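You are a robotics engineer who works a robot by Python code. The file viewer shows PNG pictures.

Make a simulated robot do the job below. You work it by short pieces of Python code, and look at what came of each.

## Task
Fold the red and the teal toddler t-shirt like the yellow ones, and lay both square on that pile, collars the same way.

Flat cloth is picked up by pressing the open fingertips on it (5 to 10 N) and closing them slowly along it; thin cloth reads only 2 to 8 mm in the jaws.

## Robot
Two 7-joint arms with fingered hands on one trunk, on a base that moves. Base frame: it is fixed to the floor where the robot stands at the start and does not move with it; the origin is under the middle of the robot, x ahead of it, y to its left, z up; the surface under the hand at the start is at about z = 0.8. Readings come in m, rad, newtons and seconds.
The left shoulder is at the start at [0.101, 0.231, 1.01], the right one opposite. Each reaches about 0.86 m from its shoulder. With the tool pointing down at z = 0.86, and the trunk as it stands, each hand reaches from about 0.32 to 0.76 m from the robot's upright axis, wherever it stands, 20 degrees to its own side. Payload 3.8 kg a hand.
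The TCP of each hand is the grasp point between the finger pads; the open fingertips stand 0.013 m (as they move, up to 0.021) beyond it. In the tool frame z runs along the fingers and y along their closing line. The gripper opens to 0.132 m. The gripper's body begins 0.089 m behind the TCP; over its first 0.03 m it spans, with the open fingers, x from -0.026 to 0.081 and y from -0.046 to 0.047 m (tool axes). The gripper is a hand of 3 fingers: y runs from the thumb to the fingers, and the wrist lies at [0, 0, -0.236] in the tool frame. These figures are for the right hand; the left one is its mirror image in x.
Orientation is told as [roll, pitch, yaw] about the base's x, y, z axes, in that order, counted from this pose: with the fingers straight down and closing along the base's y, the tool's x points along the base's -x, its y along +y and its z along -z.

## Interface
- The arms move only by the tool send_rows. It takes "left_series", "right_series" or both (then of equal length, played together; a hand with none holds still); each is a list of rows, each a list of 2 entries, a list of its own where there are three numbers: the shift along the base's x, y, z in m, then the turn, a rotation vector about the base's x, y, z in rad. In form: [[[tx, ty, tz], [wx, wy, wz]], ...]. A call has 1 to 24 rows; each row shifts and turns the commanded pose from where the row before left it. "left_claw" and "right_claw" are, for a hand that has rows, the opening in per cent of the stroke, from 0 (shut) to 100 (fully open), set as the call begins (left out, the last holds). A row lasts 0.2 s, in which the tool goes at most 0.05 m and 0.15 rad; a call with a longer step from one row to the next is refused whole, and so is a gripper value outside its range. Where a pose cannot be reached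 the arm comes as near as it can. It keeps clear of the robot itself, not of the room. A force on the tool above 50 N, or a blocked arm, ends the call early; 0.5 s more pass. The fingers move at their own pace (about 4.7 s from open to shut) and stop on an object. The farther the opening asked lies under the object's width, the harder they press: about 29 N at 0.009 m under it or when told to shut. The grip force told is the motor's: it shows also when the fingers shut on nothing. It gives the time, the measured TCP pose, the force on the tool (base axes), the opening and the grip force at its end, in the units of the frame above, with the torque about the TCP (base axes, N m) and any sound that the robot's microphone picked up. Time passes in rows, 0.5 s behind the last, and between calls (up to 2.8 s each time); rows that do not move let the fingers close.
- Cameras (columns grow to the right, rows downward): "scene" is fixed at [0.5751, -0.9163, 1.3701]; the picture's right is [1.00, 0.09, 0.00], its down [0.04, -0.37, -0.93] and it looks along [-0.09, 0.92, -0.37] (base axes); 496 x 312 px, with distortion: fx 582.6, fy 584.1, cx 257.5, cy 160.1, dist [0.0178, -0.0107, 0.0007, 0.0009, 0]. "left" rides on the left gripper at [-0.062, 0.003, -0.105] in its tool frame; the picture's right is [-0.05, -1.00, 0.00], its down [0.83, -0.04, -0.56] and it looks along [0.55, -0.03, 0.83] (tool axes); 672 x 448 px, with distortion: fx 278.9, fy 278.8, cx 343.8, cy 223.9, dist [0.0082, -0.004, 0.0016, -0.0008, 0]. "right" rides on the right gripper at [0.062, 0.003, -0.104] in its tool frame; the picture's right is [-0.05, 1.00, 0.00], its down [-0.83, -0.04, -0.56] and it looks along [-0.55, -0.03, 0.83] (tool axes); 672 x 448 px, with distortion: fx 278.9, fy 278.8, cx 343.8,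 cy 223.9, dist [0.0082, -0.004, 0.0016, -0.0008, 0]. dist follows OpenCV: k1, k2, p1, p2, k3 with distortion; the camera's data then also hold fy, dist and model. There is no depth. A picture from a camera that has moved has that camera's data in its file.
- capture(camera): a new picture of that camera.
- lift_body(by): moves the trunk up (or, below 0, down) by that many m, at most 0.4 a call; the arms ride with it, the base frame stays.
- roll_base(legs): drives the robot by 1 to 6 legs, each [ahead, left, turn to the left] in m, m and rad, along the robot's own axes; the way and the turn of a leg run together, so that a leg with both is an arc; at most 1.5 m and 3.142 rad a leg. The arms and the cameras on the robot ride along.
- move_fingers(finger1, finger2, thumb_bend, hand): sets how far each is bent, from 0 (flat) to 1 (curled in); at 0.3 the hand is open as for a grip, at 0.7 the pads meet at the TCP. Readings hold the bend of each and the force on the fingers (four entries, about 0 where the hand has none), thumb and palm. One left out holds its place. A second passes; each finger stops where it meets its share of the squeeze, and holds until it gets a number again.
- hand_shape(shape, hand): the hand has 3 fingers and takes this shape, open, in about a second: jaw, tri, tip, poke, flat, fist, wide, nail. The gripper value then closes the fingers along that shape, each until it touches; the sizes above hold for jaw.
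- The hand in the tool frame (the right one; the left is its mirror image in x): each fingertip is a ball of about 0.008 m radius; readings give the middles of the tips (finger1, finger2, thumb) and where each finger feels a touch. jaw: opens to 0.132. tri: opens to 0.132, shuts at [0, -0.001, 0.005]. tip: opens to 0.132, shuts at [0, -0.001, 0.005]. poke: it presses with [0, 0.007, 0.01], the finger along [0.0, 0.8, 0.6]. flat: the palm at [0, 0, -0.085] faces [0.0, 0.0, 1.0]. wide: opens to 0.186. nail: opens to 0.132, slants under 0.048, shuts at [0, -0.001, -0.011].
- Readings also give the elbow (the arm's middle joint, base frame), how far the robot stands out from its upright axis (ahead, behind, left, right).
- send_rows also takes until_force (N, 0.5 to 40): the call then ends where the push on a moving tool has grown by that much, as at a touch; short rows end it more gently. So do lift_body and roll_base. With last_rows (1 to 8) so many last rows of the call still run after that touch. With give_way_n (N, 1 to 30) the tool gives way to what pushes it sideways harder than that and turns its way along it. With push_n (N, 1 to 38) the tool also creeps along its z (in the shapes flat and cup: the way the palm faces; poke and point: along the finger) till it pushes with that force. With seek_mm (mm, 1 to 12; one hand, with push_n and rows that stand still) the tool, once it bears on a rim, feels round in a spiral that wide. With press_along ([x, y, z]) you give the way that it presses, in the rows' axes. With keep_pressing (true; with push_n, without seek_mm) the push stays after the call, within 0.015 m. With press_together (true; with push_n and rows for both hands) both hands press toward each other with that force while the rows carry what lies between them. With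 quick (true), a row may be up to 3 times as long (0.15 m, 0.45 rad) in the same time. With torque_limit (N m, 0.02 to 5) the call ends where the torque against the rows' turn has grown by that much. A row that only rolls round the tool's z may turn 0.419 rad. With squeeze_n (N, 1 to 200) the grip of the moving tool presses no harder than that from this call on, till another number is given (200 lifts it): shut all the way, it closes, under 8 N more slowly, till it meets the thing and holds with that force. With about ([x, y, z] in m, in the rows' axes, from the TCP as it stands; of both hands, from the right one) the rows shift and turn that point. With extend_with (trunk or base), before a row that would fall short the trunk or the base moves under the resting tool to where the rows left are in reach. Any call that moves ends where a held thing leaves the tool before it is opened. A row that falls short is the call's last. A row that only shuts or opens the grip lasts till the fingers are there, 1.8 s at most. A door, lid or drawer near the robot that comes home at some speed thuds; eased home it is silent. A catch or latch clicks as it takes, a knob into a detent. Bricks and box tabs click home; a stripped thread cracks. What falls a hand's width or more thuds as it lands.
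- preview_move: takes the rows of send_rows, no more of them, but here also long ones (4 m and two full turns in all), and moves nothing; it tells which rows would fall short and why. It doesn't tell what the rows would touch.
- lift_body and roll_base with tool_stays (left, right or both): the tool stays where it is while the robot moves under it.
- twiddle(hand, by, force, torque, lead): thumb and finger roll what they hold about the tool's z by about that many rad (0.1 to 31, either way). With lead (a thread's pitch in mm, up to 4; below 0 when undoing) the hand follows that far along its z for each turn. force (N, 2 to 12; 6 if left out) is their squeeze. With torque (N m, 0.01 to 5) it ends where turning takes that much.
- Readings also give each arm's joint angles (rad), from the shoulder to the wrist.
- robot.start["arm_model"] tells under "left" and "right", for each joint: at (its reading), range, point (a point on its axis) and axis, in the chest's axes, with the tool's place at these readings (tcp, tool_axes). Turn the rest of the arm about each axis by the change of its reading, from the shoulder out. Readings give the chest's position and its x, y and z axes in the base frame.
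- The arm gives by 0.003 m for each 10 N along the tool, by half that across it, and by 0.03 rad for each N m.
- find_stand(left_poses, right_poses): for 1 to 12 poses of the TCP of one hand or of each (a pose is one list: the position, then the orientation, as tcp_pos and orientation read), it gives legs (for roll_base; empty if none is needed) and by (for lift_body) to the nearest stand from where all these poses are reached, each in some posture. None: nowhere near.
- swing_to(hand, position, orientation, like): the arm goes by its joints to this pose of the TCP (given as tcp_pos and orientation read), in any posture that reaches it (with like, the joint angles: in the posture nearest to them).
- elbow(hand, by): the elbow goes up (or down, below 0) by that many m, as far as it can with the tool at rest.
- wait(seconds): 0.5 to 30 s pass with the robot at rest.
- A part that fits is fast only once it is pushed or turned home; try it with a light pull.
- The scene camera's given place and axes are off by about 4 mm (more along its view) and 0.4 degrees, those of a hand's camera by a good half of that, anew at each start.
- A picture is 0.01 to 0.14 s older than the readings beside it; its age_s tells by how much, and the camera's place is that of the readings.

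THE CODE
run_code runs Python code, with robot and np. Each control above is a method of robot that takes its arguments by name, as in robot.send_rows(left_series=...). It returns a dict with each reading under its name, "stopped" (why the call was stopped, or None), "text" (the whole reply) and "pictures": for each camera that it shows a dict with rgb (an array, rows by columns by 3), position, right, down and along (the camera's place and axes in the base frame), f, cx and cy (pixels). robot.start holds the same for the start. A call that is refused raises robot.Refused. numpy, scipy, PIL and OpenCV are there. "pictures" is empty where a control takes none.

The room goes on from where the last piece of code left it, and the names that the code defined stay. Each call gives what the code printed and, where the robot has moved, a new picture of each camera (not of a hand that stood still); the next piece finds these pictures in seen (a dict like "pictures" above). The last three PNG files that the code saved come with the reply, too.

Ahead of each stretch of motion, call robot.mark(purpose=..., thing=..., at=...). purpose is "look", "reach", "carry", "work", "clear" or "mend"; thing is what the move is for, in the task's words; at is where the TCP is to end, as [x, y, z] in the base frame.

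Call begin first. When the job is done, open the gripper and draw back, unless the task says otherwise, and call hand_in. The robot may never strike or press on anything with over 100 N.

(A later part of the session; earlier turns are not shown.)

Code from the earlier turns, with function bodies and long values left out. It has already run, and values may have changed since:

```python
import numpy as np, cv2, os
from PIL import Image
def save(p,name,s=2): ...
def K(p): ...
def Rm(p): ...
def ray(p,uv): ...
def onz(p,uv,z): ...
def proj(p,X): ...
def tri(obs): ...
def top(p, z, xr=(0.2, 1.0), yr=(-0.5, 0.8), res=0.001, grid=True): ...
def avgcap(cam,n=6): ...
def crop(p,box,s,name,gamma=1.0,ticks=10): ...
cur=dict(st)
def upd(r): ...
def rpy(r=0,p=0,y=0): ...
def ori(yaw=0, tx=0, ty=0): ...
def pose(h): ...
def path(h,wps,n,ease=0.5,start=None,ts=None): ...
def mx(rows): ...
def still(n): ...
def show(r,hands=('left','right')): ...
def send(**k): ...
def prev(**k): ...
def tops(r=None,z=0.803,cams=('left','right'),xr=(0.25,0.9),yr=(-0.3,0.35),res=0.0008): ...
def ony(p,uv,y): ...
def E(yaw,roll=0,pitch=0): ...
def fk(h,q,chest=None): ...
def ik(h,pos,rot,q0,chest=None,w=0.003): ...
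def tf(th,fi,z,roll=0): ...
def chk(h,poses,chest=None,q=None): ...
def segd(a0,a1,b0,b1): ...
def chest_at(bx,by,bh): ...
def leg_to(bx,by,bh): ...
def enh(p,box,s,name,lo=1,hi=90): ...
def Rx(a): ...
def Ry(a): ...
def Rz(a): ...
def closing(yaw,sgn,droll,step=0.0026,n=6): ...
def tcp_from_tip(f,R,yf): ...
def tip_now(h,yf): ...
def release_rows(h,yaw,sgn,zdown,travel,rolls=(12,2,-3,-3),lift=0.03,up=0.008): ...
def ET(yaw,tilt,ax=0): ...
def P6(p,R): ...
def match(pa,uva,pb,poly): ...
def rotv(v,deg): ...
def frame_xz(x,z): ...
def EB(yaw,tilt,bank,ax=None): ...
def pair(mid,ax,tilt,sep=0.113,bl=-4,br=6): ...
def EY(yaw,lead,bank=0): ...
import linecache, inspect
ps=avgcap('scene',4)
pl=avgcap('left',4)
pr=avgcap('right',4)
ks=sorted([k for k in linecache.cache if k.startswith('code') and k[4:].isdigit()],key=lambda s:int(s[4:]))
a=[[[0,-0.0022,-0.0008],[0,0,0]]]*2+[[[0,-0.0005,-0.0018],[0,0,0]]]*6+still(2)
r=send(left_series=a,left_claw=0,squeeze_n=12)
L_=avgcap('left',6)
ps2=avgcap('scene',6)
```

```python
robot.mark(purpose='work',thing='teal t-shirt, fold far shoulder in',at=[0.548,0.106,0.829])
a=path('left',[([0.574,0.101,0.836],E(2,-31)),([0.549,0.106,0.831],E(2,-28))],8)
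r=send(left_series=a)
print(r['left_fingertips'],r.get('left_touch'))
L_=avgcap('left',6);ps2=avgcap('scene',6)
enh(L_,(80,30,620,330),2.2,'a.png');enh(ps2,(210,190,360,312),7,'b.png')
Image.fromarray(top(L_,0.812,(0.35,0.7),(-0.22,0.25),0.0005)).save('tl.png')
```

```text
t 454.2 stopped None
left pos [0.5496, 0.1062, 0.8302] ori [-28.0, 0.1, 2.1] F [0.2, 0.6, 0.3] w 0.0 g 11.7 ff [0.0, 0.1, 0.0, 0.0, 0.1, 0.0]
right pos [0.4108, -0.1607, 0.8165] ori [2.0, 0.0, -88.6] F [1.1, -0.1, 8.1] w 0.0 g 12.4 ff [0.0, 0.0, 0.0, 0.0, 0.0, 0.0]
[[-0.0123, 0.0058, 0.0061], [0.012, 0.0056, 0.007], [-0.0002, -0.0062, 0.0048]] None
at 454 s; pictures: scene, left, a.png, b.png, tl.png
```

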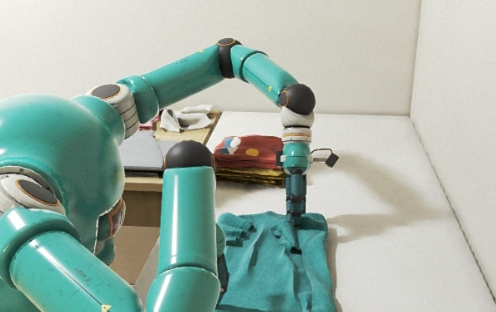

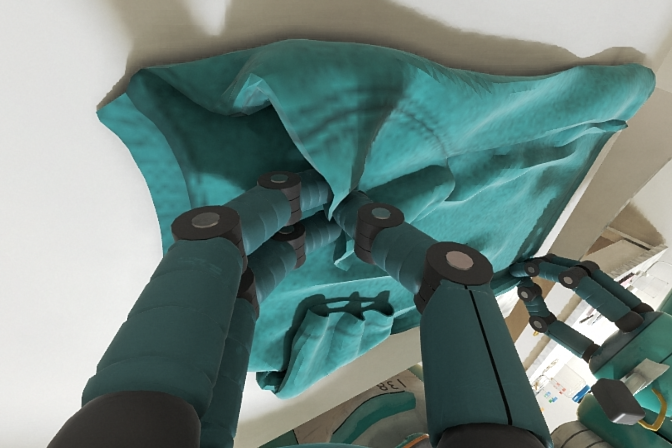

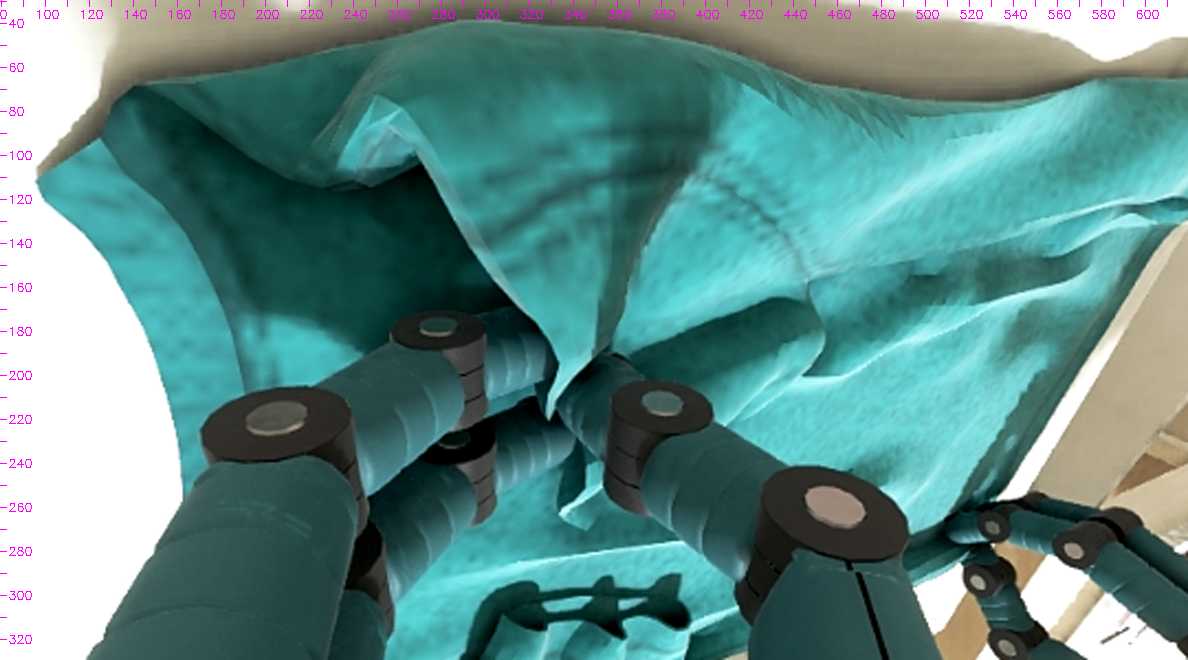

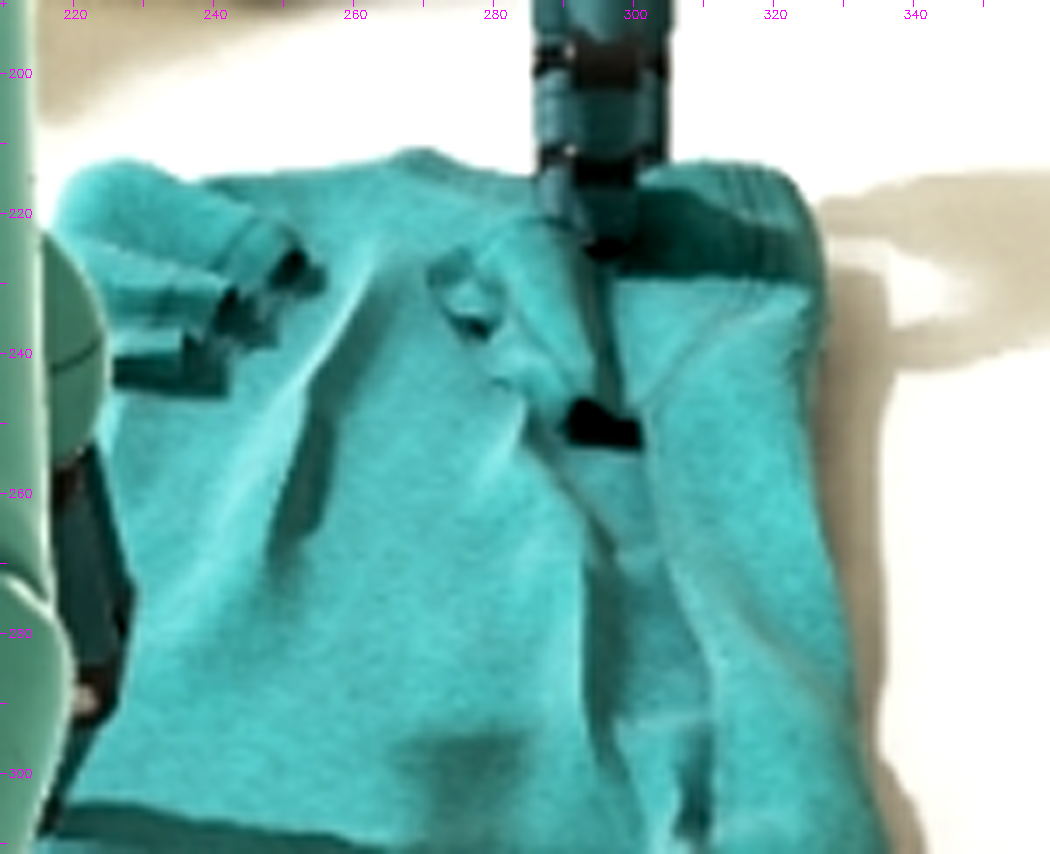

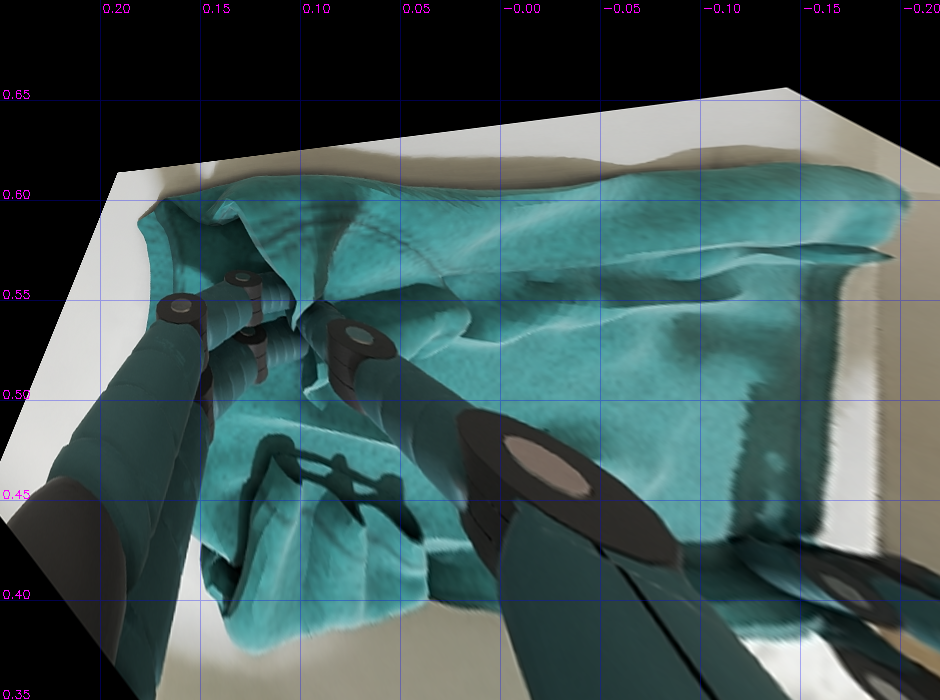

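```python
robot.mark(purpose='clear',thing='teal t-shirt, far sleeve',at=[0.546,0.14,0.84])
a=path('left',[([0.546,0.119,0.829],E(2,-28))],3,ease=0.2)
r=send(left_series=a)
lw=[([0.546,0.124,0.835],E(2,-28)),([0.545,0.140,0.842],E(2,-28)),([0.50,0.150,0.868],E(-5,-31)),([0.445,0.142,0.853],E(-12,-33))]
chk('left',lw)
a=path('left',lw,20,ease=0.2,ts=[0.3,0.5,0.75,1])
print(mx(a));p=prev(left_series=a)
if 'every row' in p['text']:
    robot.mark(purpose='reach',thing='teal t-shirt, near sleeve',at=[0.445,0.142,0.853])
    r=send(left_series=a,left_claw=35,squeeze_n=200)
    L_=avgcap('left',6);ps2=avgcap('scene',6)
    enh(L_,(160,20,560,330),2.8,'a.png');enh(ps2,(200,190,360,312),7,'b.png')
    Image.fromarray(top(L_,0.815,(0.35,0.6),(-0.05,0.22),0.0003)).save('tl.png')
```

```text
t 455.1 stopped None
left pos [0.5455, 0.1191, 0.8294] ori [-28.1, 0.2, 2.1] F [0.4, 0.1, 0.4] w 0.0 g 11.9 ff [0.0, 0.0, 0.0, 0.0, 0.0, 0.0]
right pos [0.4107, -0.1606, 0.8166] ori [2.0, 0.0, -88.6] F [1.4, -0.6, 7.1] w 0.0 g 12.0 ff [0.1, 0.0, 0.1, 0.0, 0.1, 0.0]
left [0.546 0.124 0.835] q [ 2.19  1.37 -1.5   1.97 -1.1   1.04 -0.6 ] err 0.0000 sw 0.392 elbow [0.36 0.47 1.07]
left [0.545 0.14  0.842] q [ 2.19  1.41 -1.49  1.97 -1.07  1.06 -0.64] err 0.0000 sw 0.392 elbow [0.35 0.48 1.07]
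left [0.5   0.15  0.868] q [ 2.2   1.53 -1.44  2.08 -0.95  1.11 -0.78] err 0.0000 sw 0.366 elbow [0.32 0.5  1.08]
left [0.445 0.142 0.853] q [ 2.16  1.59 -1.43  2.24 -0.93  1.05 -0.85] err 0.0000 sw 0.325 elbow [0.3  0.51 1.08]
(np.float64(0.0146), np.float64(0.03))
every row is in reach
left fingertips at the last pose, as now bent (base frame): [[0.458, 0.141, 0.845], [0.434, 0.146, 0.844], [0.444, 0.134, 0.852]]
t 460.3 stopped None
left pos [0.4455, 0.142, 0.8528] ori [-32.8, -0.2, -12.2] F [0.5, 0.3, 0.4] w 0.0461 g 0.1 ff [0.1, 0.0, 0.0, 0.1, 0.0, 0.1]
right pos [0.4107, -0.1606, 0.8166] ori [2.0, 0.0, -88.6] F [1.2, -0.3, 7.1] w 0.0 g 11.4 ff [0.0, 0.0, 0.0, 0.1, 0.0, 0.0]
at 460 s; pictures: scene, left, a.png, b.png, tl.png
```

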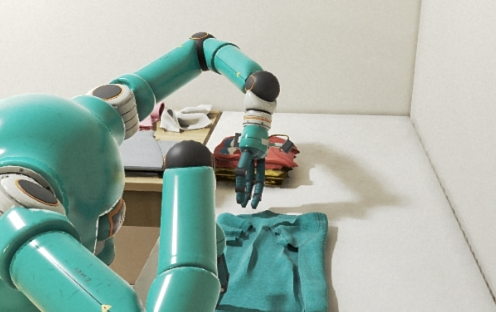

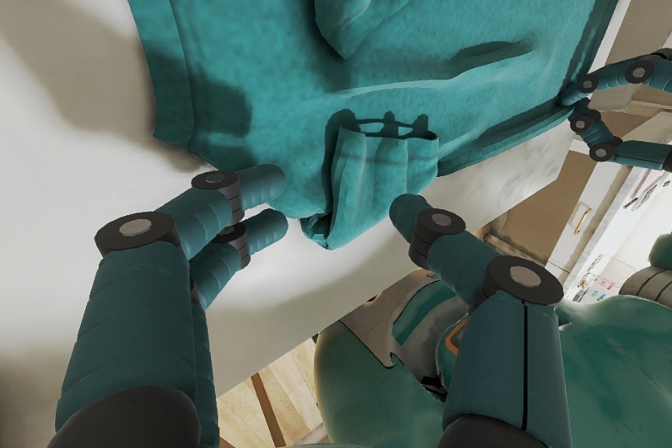

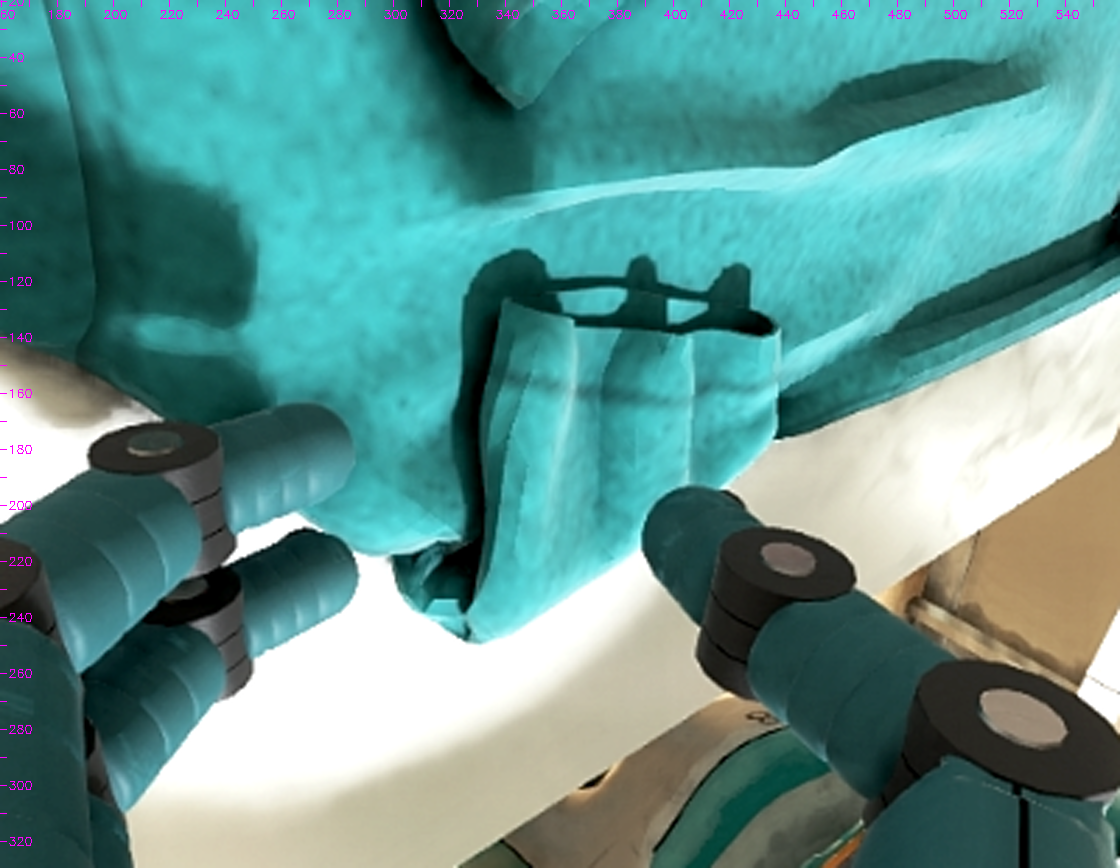

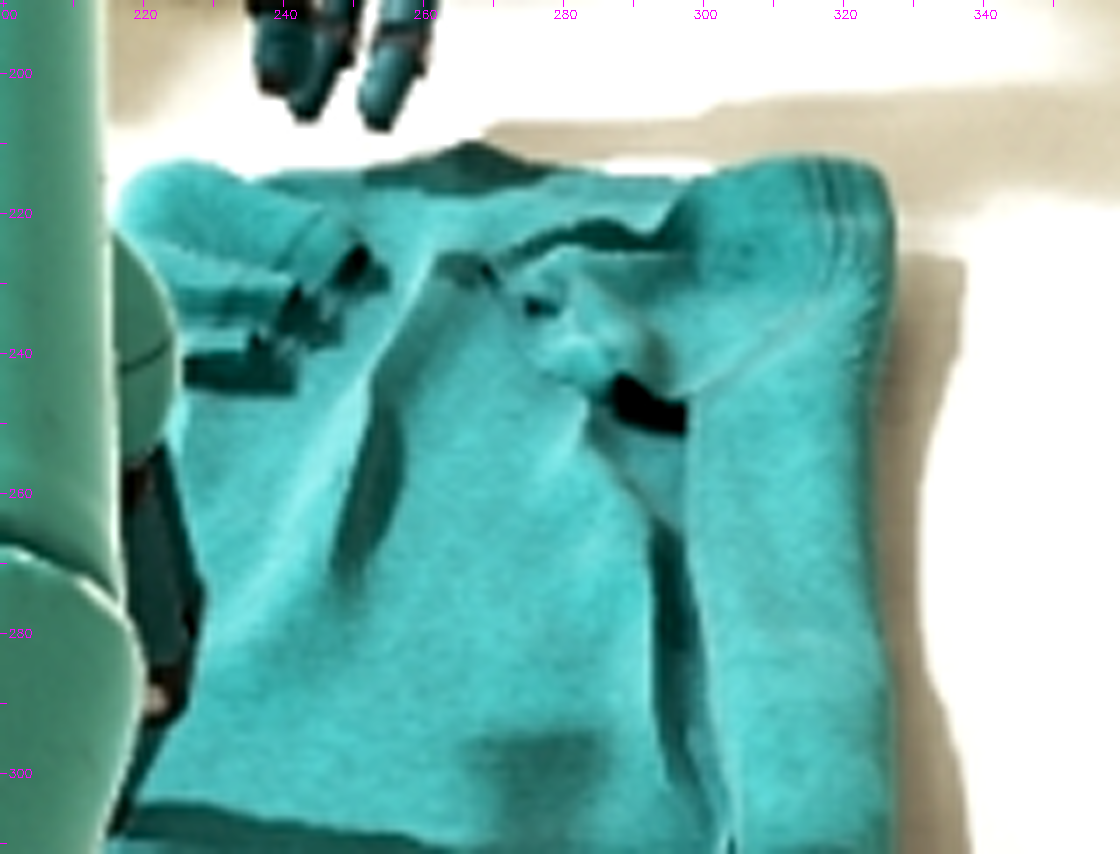

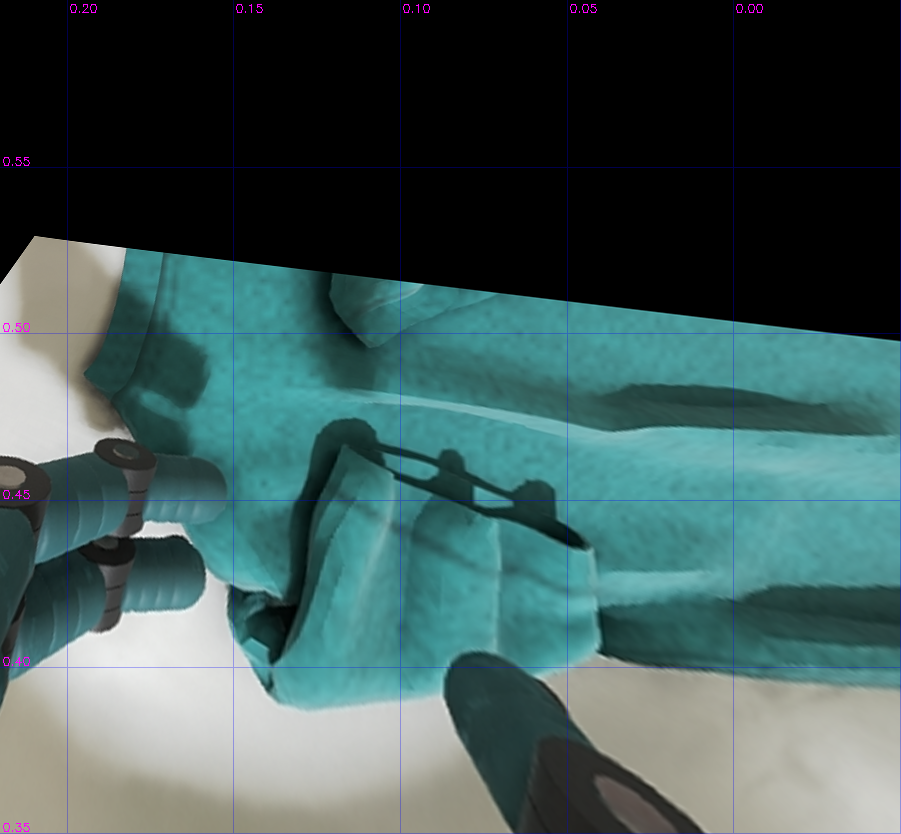

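```python
robot.mark(purpose='reach',thing='teal t-shirt, near sleeve',at=[0.438,0.098,0.8208])
d=-np.array([np.sin(np.radians(12)),np.cos(np.radians(12)),0])
a=path('left',[([0.4445,0.125,0.838],E(-12,-33)),([0.4425,0.117,0.8332],E(-12,-33)),([0.4402,0.106,0.833],E(-12,-33))],7,ease=0.2)
r=send(left_series=a)
a=[[(d*0.002+[0,0,-0.0008]).tolist(),[0,0,0]]]*2+[[(d*0.0005+[0,0,-0.0018]).tolist(),[0,0,0]]]*6+still(2)
r=send(left_series=a,left_claw=0,squeeze_n=12)
print(r['left_fingertips'],r.get('left_touch'))
L_=avgcap('left',6);ps2=avgcap('scene',6)
enh(L_,(200,60,470,320),4,'a.png');enh(ps2,(200,190,360,312),7,'b.png')
```

```text
t 462.0 stopped None
left pos [0.4397, 0.1063, 0.8328] ori [-33.3, -0.3, -12.2] F [0.4, 0.4, 0.7] w 0.0461 g 0.1 ff [0.0, 0.0, 0.0, 0.0, 0.0, 0.0]
right pos [0.4107, -0.1606, 0.8166] ori [2.0, 0.0, -88.6] F [1.3, -0.4, 6.8] w 0.0 g 12.0 ff [0.0, 0.0, 0.0, 0.0, 0.0, 0.1]
t 464.5 stopped None
left pos [0.4389, 0.0994, 0.8211] ori [-33.4, -0.3, -12.1] F [0.2, 0.6, 1.2] w 0.0 g 11.7 ff [0.0, 0.1, 0.0, 0.0, 0.0, 0.0]
right pos [0.4107, -0.1606, 0.8165] ori [2.0, 0.0, -88.6] F [1.2, -0.2, 7.5] w 0.0 g 12.1 ff [0.0, 0.0, 0.1, 0.0, 0.0, 0.0]
[[-0.0124, 0.0036, 0.0057], [0.0117, 0.0074, 0.0072], [-0.0004, -0.007, 0.0057]] None
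at 465 s; pictures: scene, left, a.png, b.png
```

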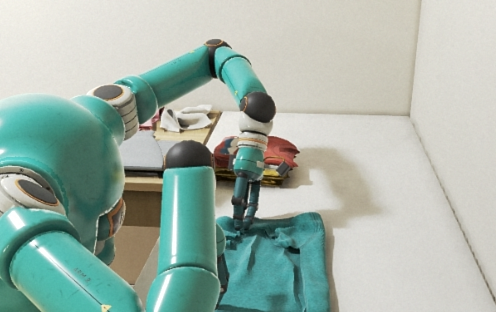

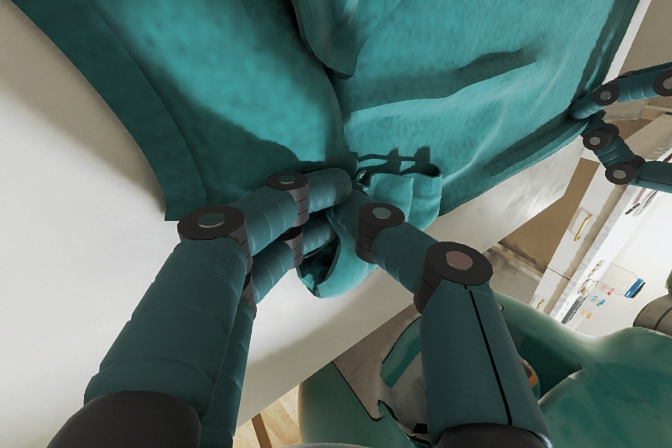

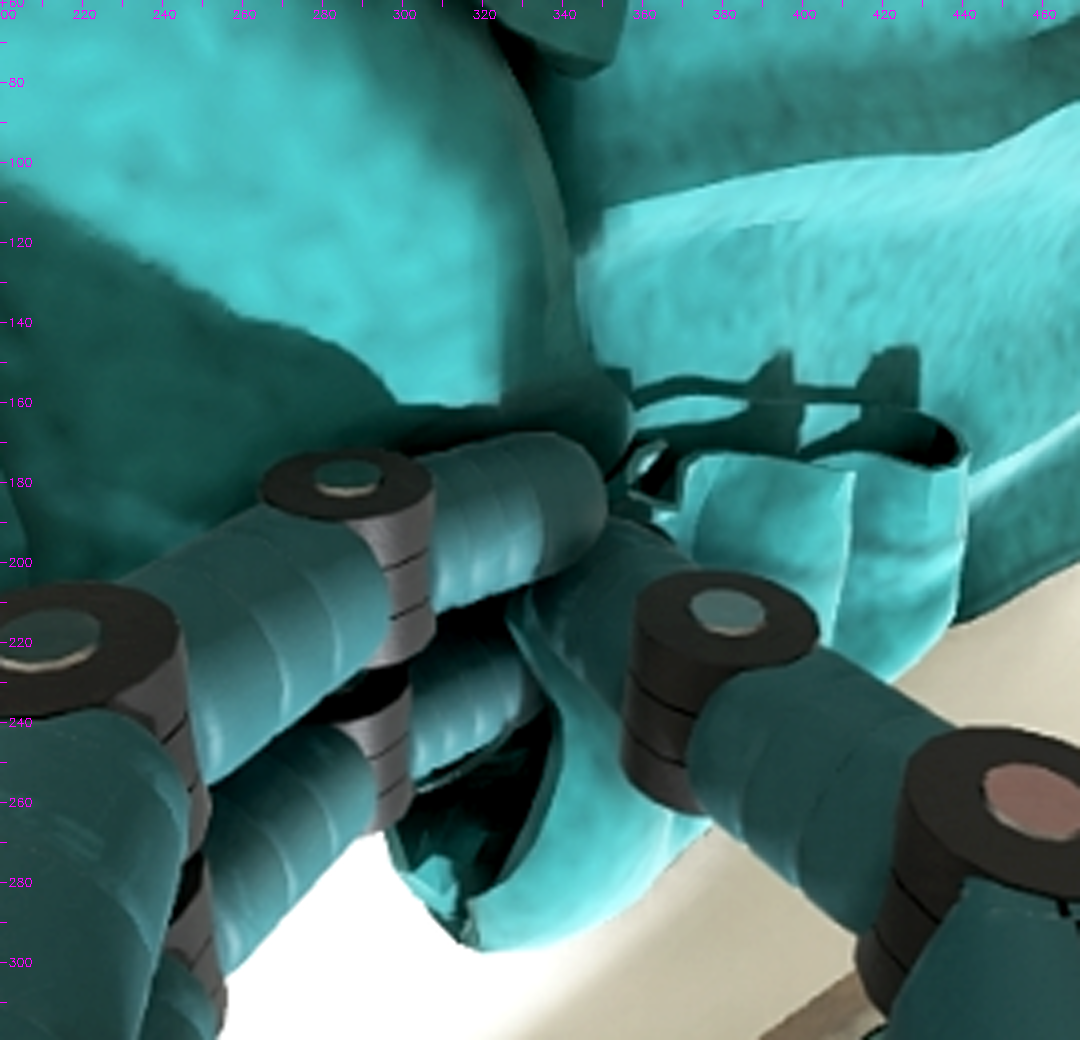

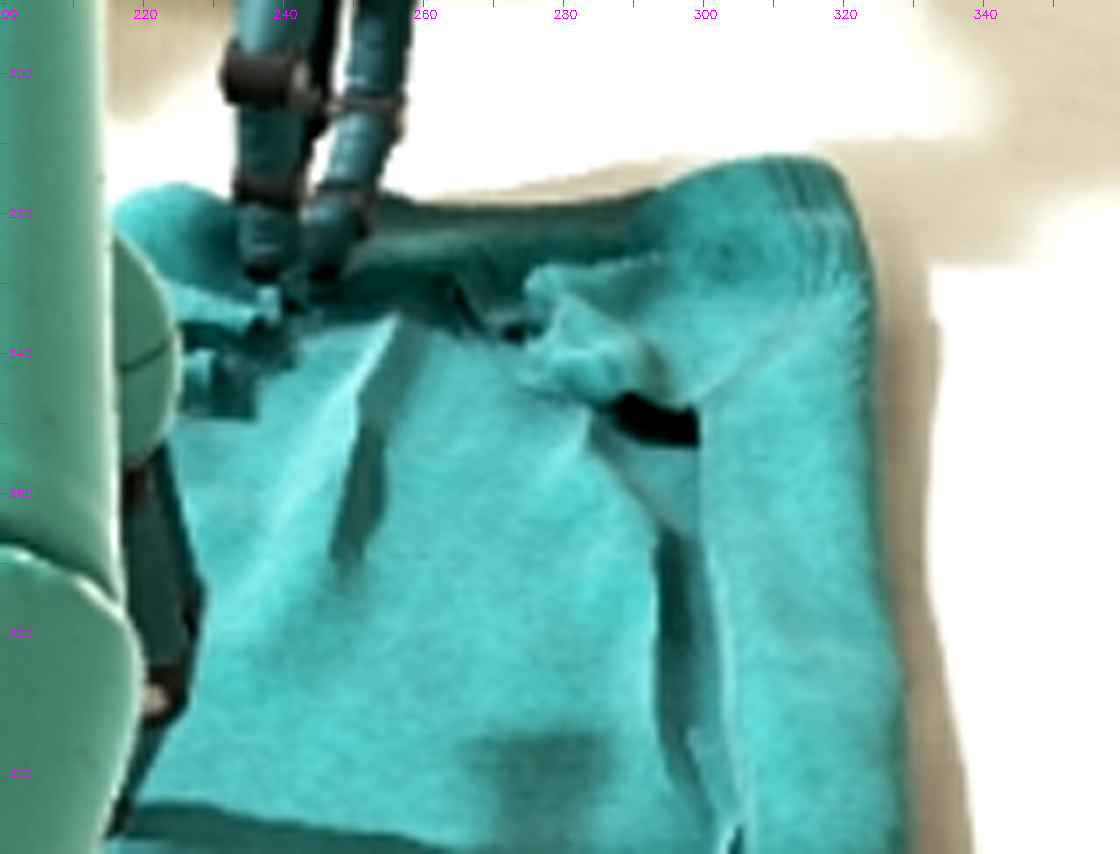

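```python
robot.mark(purpose='mend',thing='teal t-shirt, ruck under the collar',at=[0.444,0.128,0.821])
a=path('left',[([0.4445,0.129,0.8208],E(-12,-33))],6)
r=send(left_series=a)
print(r['left_fingertips'],r.get('left_touch'))
L_=avgcap('left',6);ps2=avgcap('scene',6)
enh(L_,(100,0,600,330),2.2,'a.png');enh(ps2,(200,190,360,312),7,'b.png')
Image.fromarray(top(L_,0.808,(0.35,0.6),(-0.05,0.22),0.0003)).save('tl.png')
```

```text
t 466.2 stopped None
left pos [0.4447, 0.1287, 0.8207] ori [-32.9, -0.2, -12.1] F [0.4, 0.2, 0.8] w 0.0 g 11.8 ff [0.0, 0.0, 0.0, 0.0, 0.0, 0.0]
right pos [0.4107, -0.1606, 0.8165] ori [2.0, 0.0, -88.6] F [1.2, -0.1, 7.6] w 0.0 g 12.1 ff [0.0, 0.1, 0.0, 0.0, 0.1, 0.0]
[[-0.0125, 0.0037, 0.0038], [0.0117, 0.0074, 0.0072], [-0.0001, -0.0059, 0.0048]] None
at 466 s; pictures: scene, left, a.png, b.png, tl.png
```

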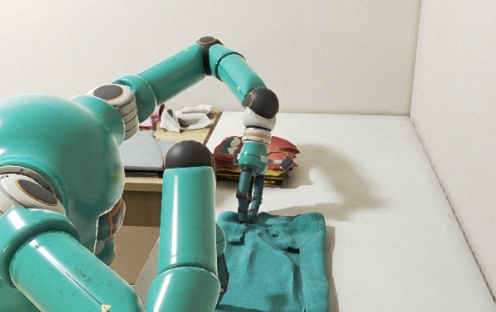

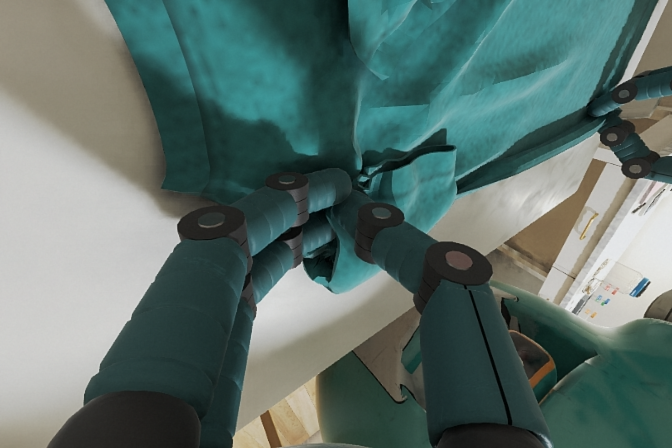

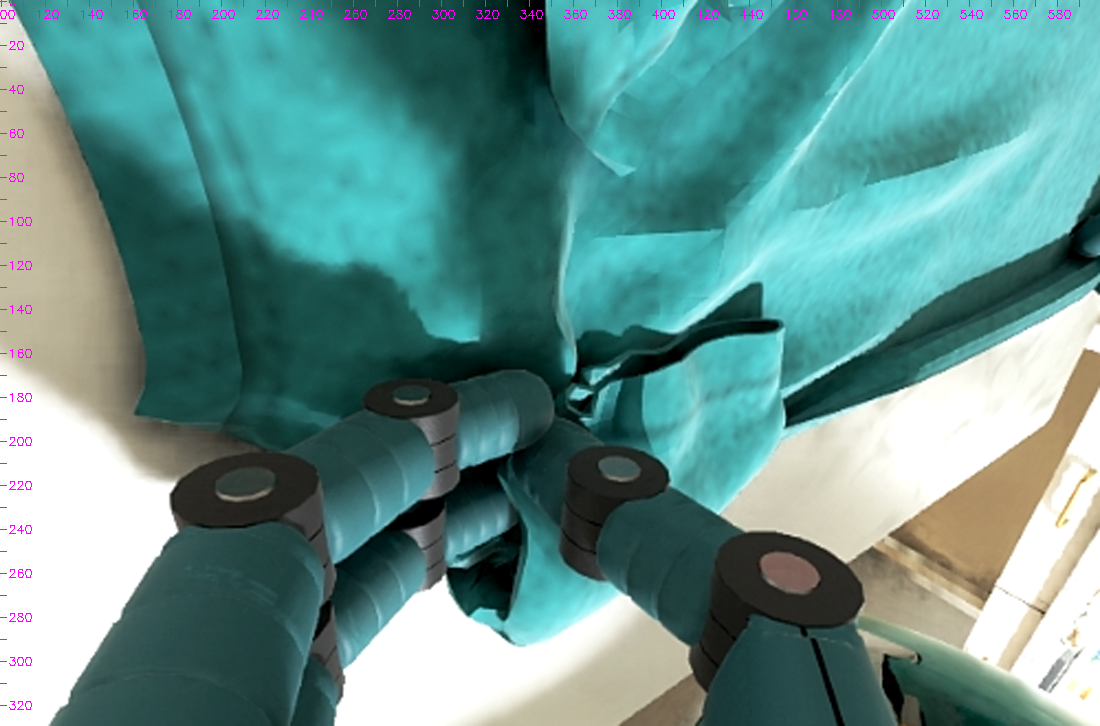

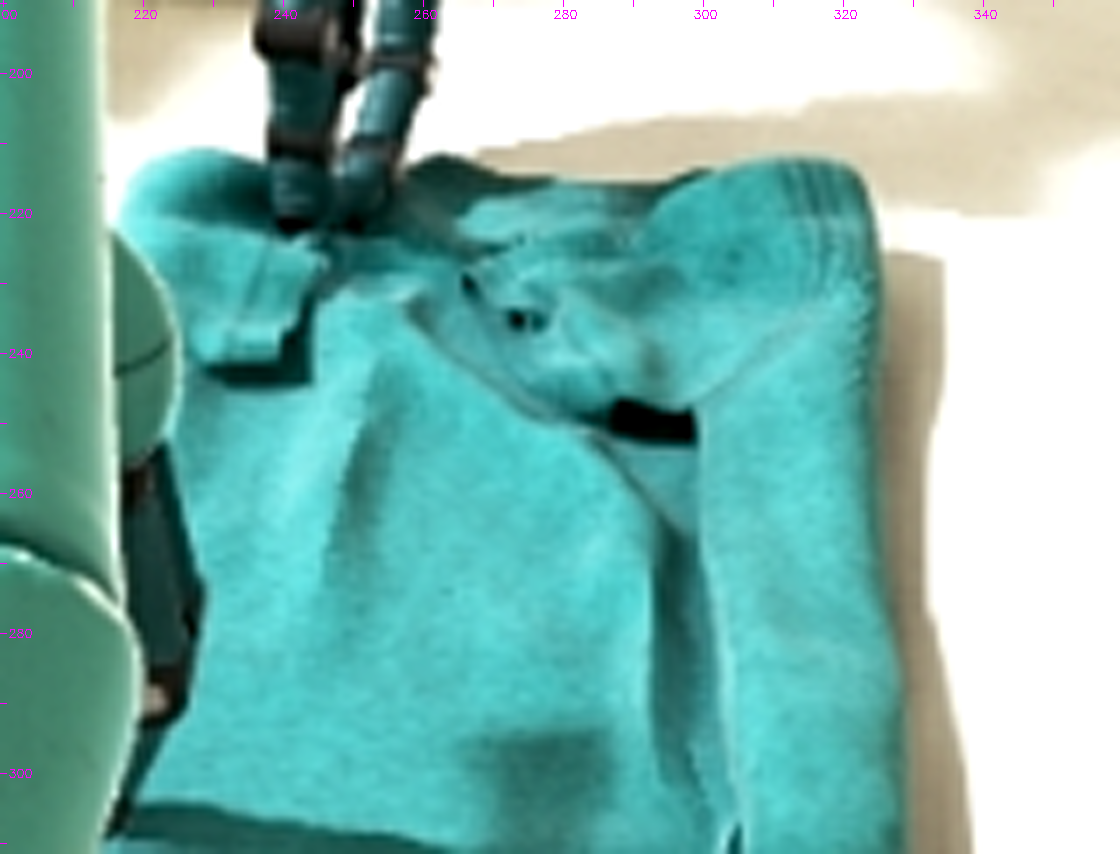

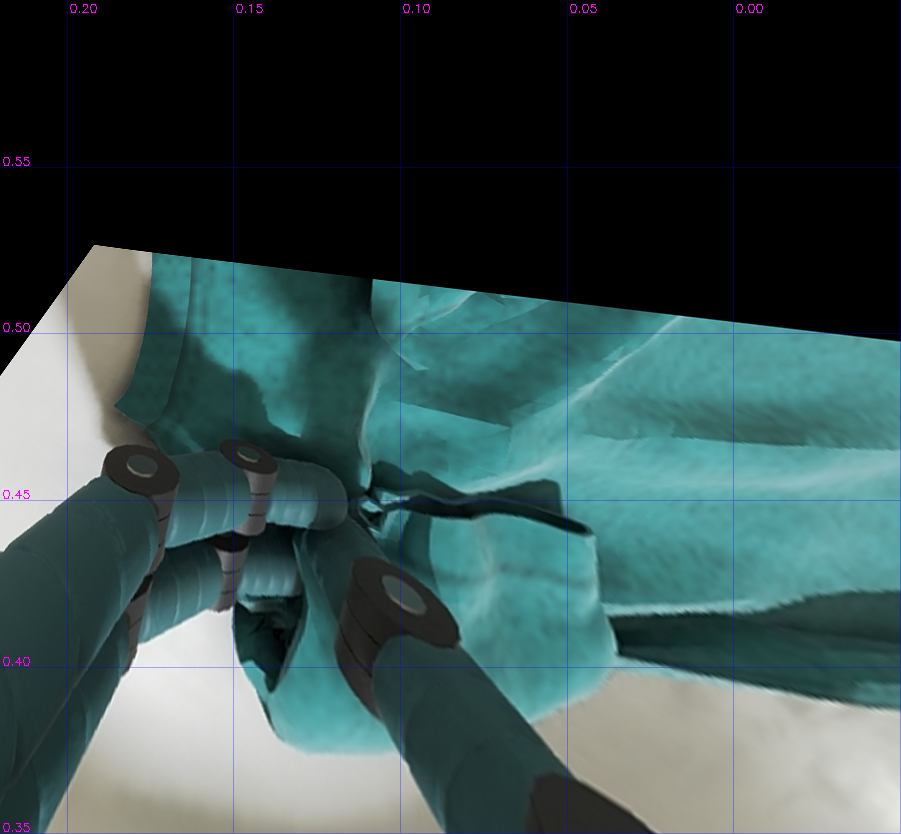

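```python
lw=[([0.455,0.126,0.846],E(-10,-30)),([0.495,0.122,0.862],E(-6,-27))]
rw=[([0.417,-0.160,0.836],ET(-88.6,-3)),([0.440,-0.159,0.851],ET(-88.6,-12))]
chk('left',lw);chk('right',rw)
a=path('left',lw,9,ease=0.3,ts=[0.45,1]);b=path('right',rw,9,ease=0.3,ts=[0.45,1])
print(mx(a),mx(b));p=prev(left_series=a,right_series=b)
if 'every row' in p['text']:
    robot.mark(purpose='work',thing='teal t-shirt, fold the near side in',at=[0.57,0.118,0.838])
    r=send(left_series=a,right_series=b)
    print(r['left_fingertips'],r['right_fingertips'])
    L_=avgcap('left',6);ps2=avgcap('scene',6)
    enh(L_,(100,0,672,400),2,'a.png');enh(ps2,(200,170,360,312),6,'b.png')
```

```text
left [0.455 0.126 0.846] q [ 2.19  1.51 -1.45  2.23 -1.02  1.04 -0.71] err 0.0000 sw 0.327 elbow [0.33 0.5  1.08]
left [0.495 0.122 0.862] q [ 2.24  1.43 -1.46  2.1  -1.03  1.11 -0.64] err 0.0000 sw 0.361 elbow [0.35 0.48 1.09]
right [ 0.417 -0.16   0.836] q [ 1.59  1.14 -0.53  2.41  1.84 -1.98  1.66] err 0.0000 sw 0.279 elbow [ 0.43 -0.43  0.95]
right [ 0.44  -0.159  0.851] q [ 1.66  1.14 -0.6   2.19  1.94 -2.    1.54] err 0.0000 sw 0.337 elbow [ 0.43 -0.43  0.96]
(np.float64(0.0099), np.float64(0.02)) (np.float64(0.0062), np.float64(0.036))
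every row is in reach
left fingertips at the last pose, as now bent (base frame): [[0.507, 0.122, 0.856], [0.483, 0.126, 0.852], [0.494, 0.114, 0.86]]
right fingertips at the last pose, as now bent (base frame): [[0.443, -0.146, 0.84], [0.444, -0.17, 0.841], [0.432, -0.159, 0.844]]
t 468.6 stopped None
left pos [0.4951, 0.1222, 0.8614] ori [-26.9, 0.2, -5.7] F [0.3, 0.4, 0.3] w 0.0 g 12.2 ff [0.0, 0.0, 0.0, 0.1, 0.0, 0.0]
right pos [0.4385, -0.1581, 0.8475] ori [-11.9, 0.7, -88.0] F [-0.4, 1.1, -1.0] w 0.0 g 12.1 ff [0.1, 0.0, 0.1, 0.0, 0.0, 0.0]
[[-0.0125, 0.0037, 0.0038], [0.0117, 0.0074, 0.0072], [-0.0001, -0.0059, 0.0048]] [[0.0116, 0.0054, 0.0054], [-0.0123, 0.0062, 0.0051], [0.0005, -0.0063, 0.005]]
at 469 s; pictures: scene, right, left, a.png, b.png
```

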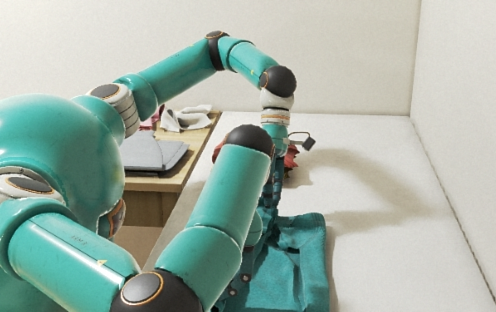

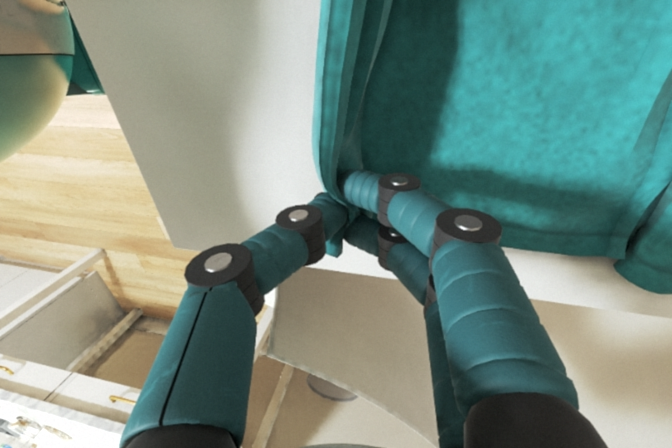

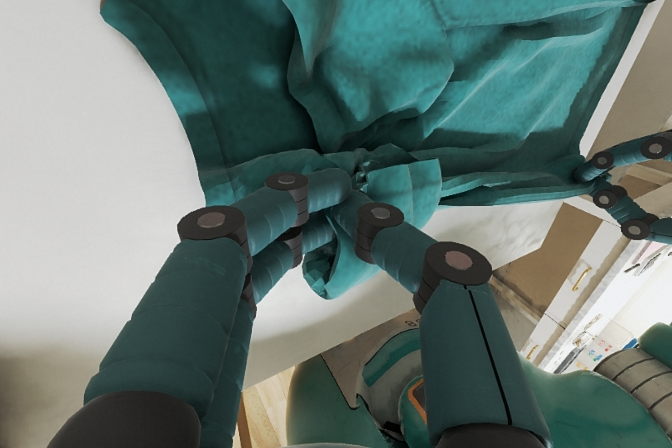

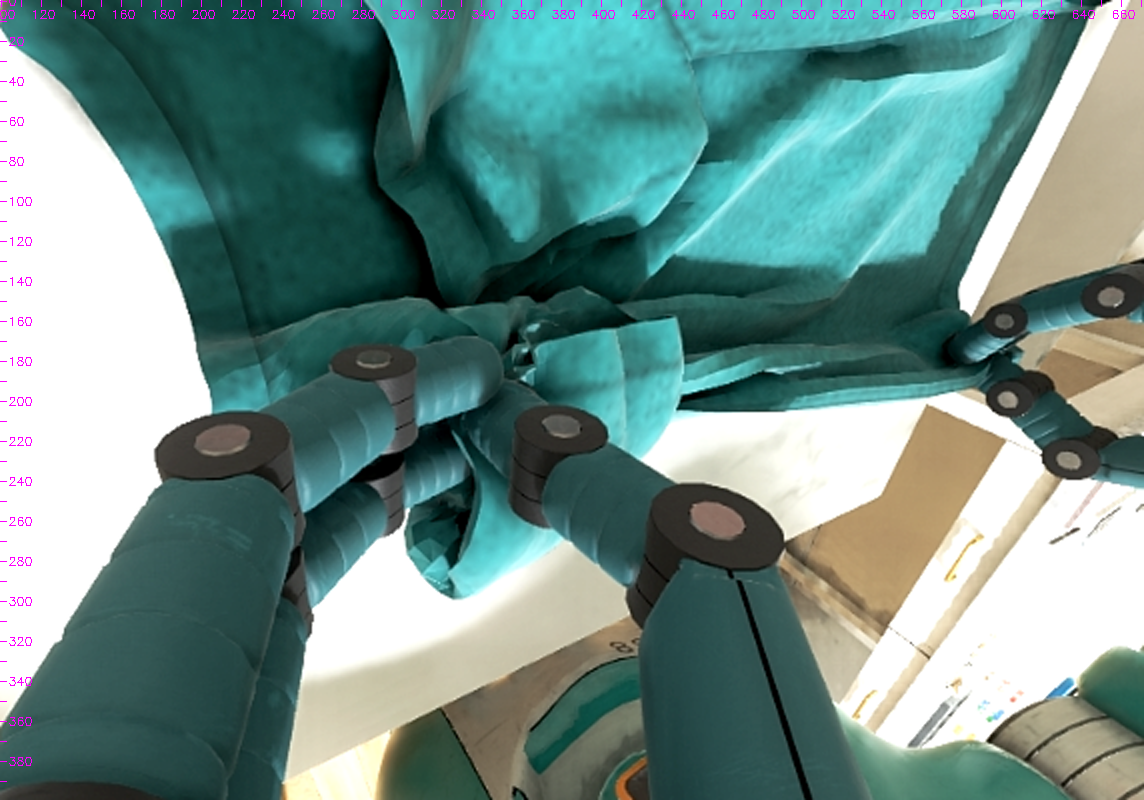

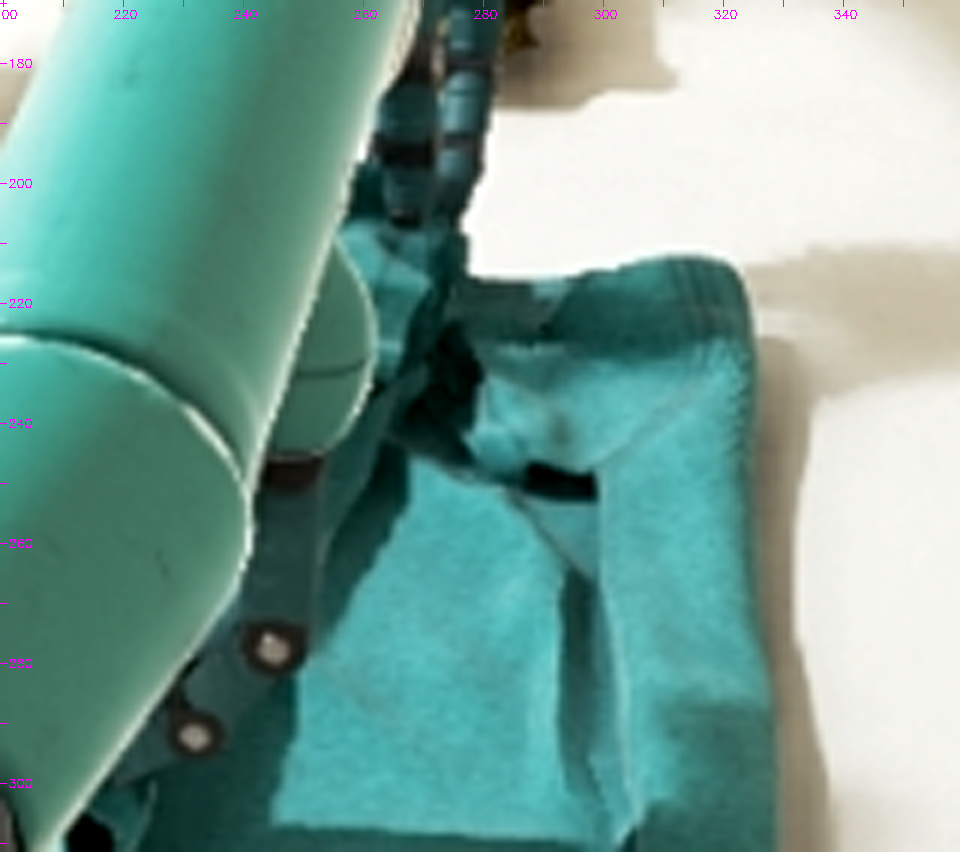

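```python
robot.mark(purpose='mend',thing='teal t-shirt, back layer caught with the sleeve',at=[0.45,0.128,0.833])
lw=[([0.458,0.126,0.843],E(-10,-31)),([0.445,0.124,0.8208],E(-12,-33))]
rw=[([0.421,-0.160,0.838],ET(-88.6,-4)),([0.412,-0.162,0.823],ET(-88.6,0))]
a=path('left',lw,9,ease=0.4,ts=[0.55,1]);b=path('right',rw,9,ease=0.4,ts=[0.55,1])
r=send(left_series=a,right_series=b)
a=still(1)+[[(-d*0.0003+[0,0,0.0018]).tolist(),[0,0,0]]]*6+[[[0,0,0.0012],[0,0,0]]]
r=send(left_series=a,left_claw=33,squeeze_n=200)
print(r['left_fingertips'],r['right_fingertips'])
L_=avgcap('left',6);ps2=avgcap('scene',6)
enh(L_,(100,0,600,330),2.2,'a.png');enh(ps2,(200,190,360,312),7,'b.png')
Image.fromarray(top(L_,0.808,(0.35,0.6),(-0.05,0.22),0.0003)).save('tl.png')
```

```text
t 470.9 stopped None
left pos [0.444, 0.1243, 0.8203] ori [-32.8, -0.1, -11.9] F [0.4, 0.6, 1.0] w 0.0 g 12.0 ff [0.1, 0.0, 0.1, 0.0, 0.1, 0.1]
right pos [0.4124, -0.1629, 0.8225] ori [-0.4, -0.1, -88.5] F [0.1, 0.1, -0.6] w 0.0 g 12.6 ff [0.0, 0.1, 0.0, 0.0, 0.0, 0.0]
t 473.9 stopped None
left pos [0.4457, 0.1258, 0.8334] ori [-32.8, -0.1, -11.9] F [0.4, -0.3, 1.5] w 0.0464 g 0.1 ff [0.1, 0.1, 0.0, 0.0, 0.1, 0.0]
right pos [0.4123, -0.1624, 0.8228] ori [-0.4, -0.1, -88.4] F [-0.1, 0.4, -0.5] w 0.0 g 11.5 ff [0.1, 0.1, 0.0, 0.0, 0.0, 0.0]
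[[-0.0123, 0.0343, 0.0066], [0.0121, 0.0342, 0.0067], [0.0004, -0.031, 0.0038]] [[0.0116, 0.0054, 0.0054], [-0.0123, 0.0062, 0.0051], [0.0005, -0.0063, 0.005]]
at 474 s; pictures: scene, right, left, a.png, b.png, tl.png
```

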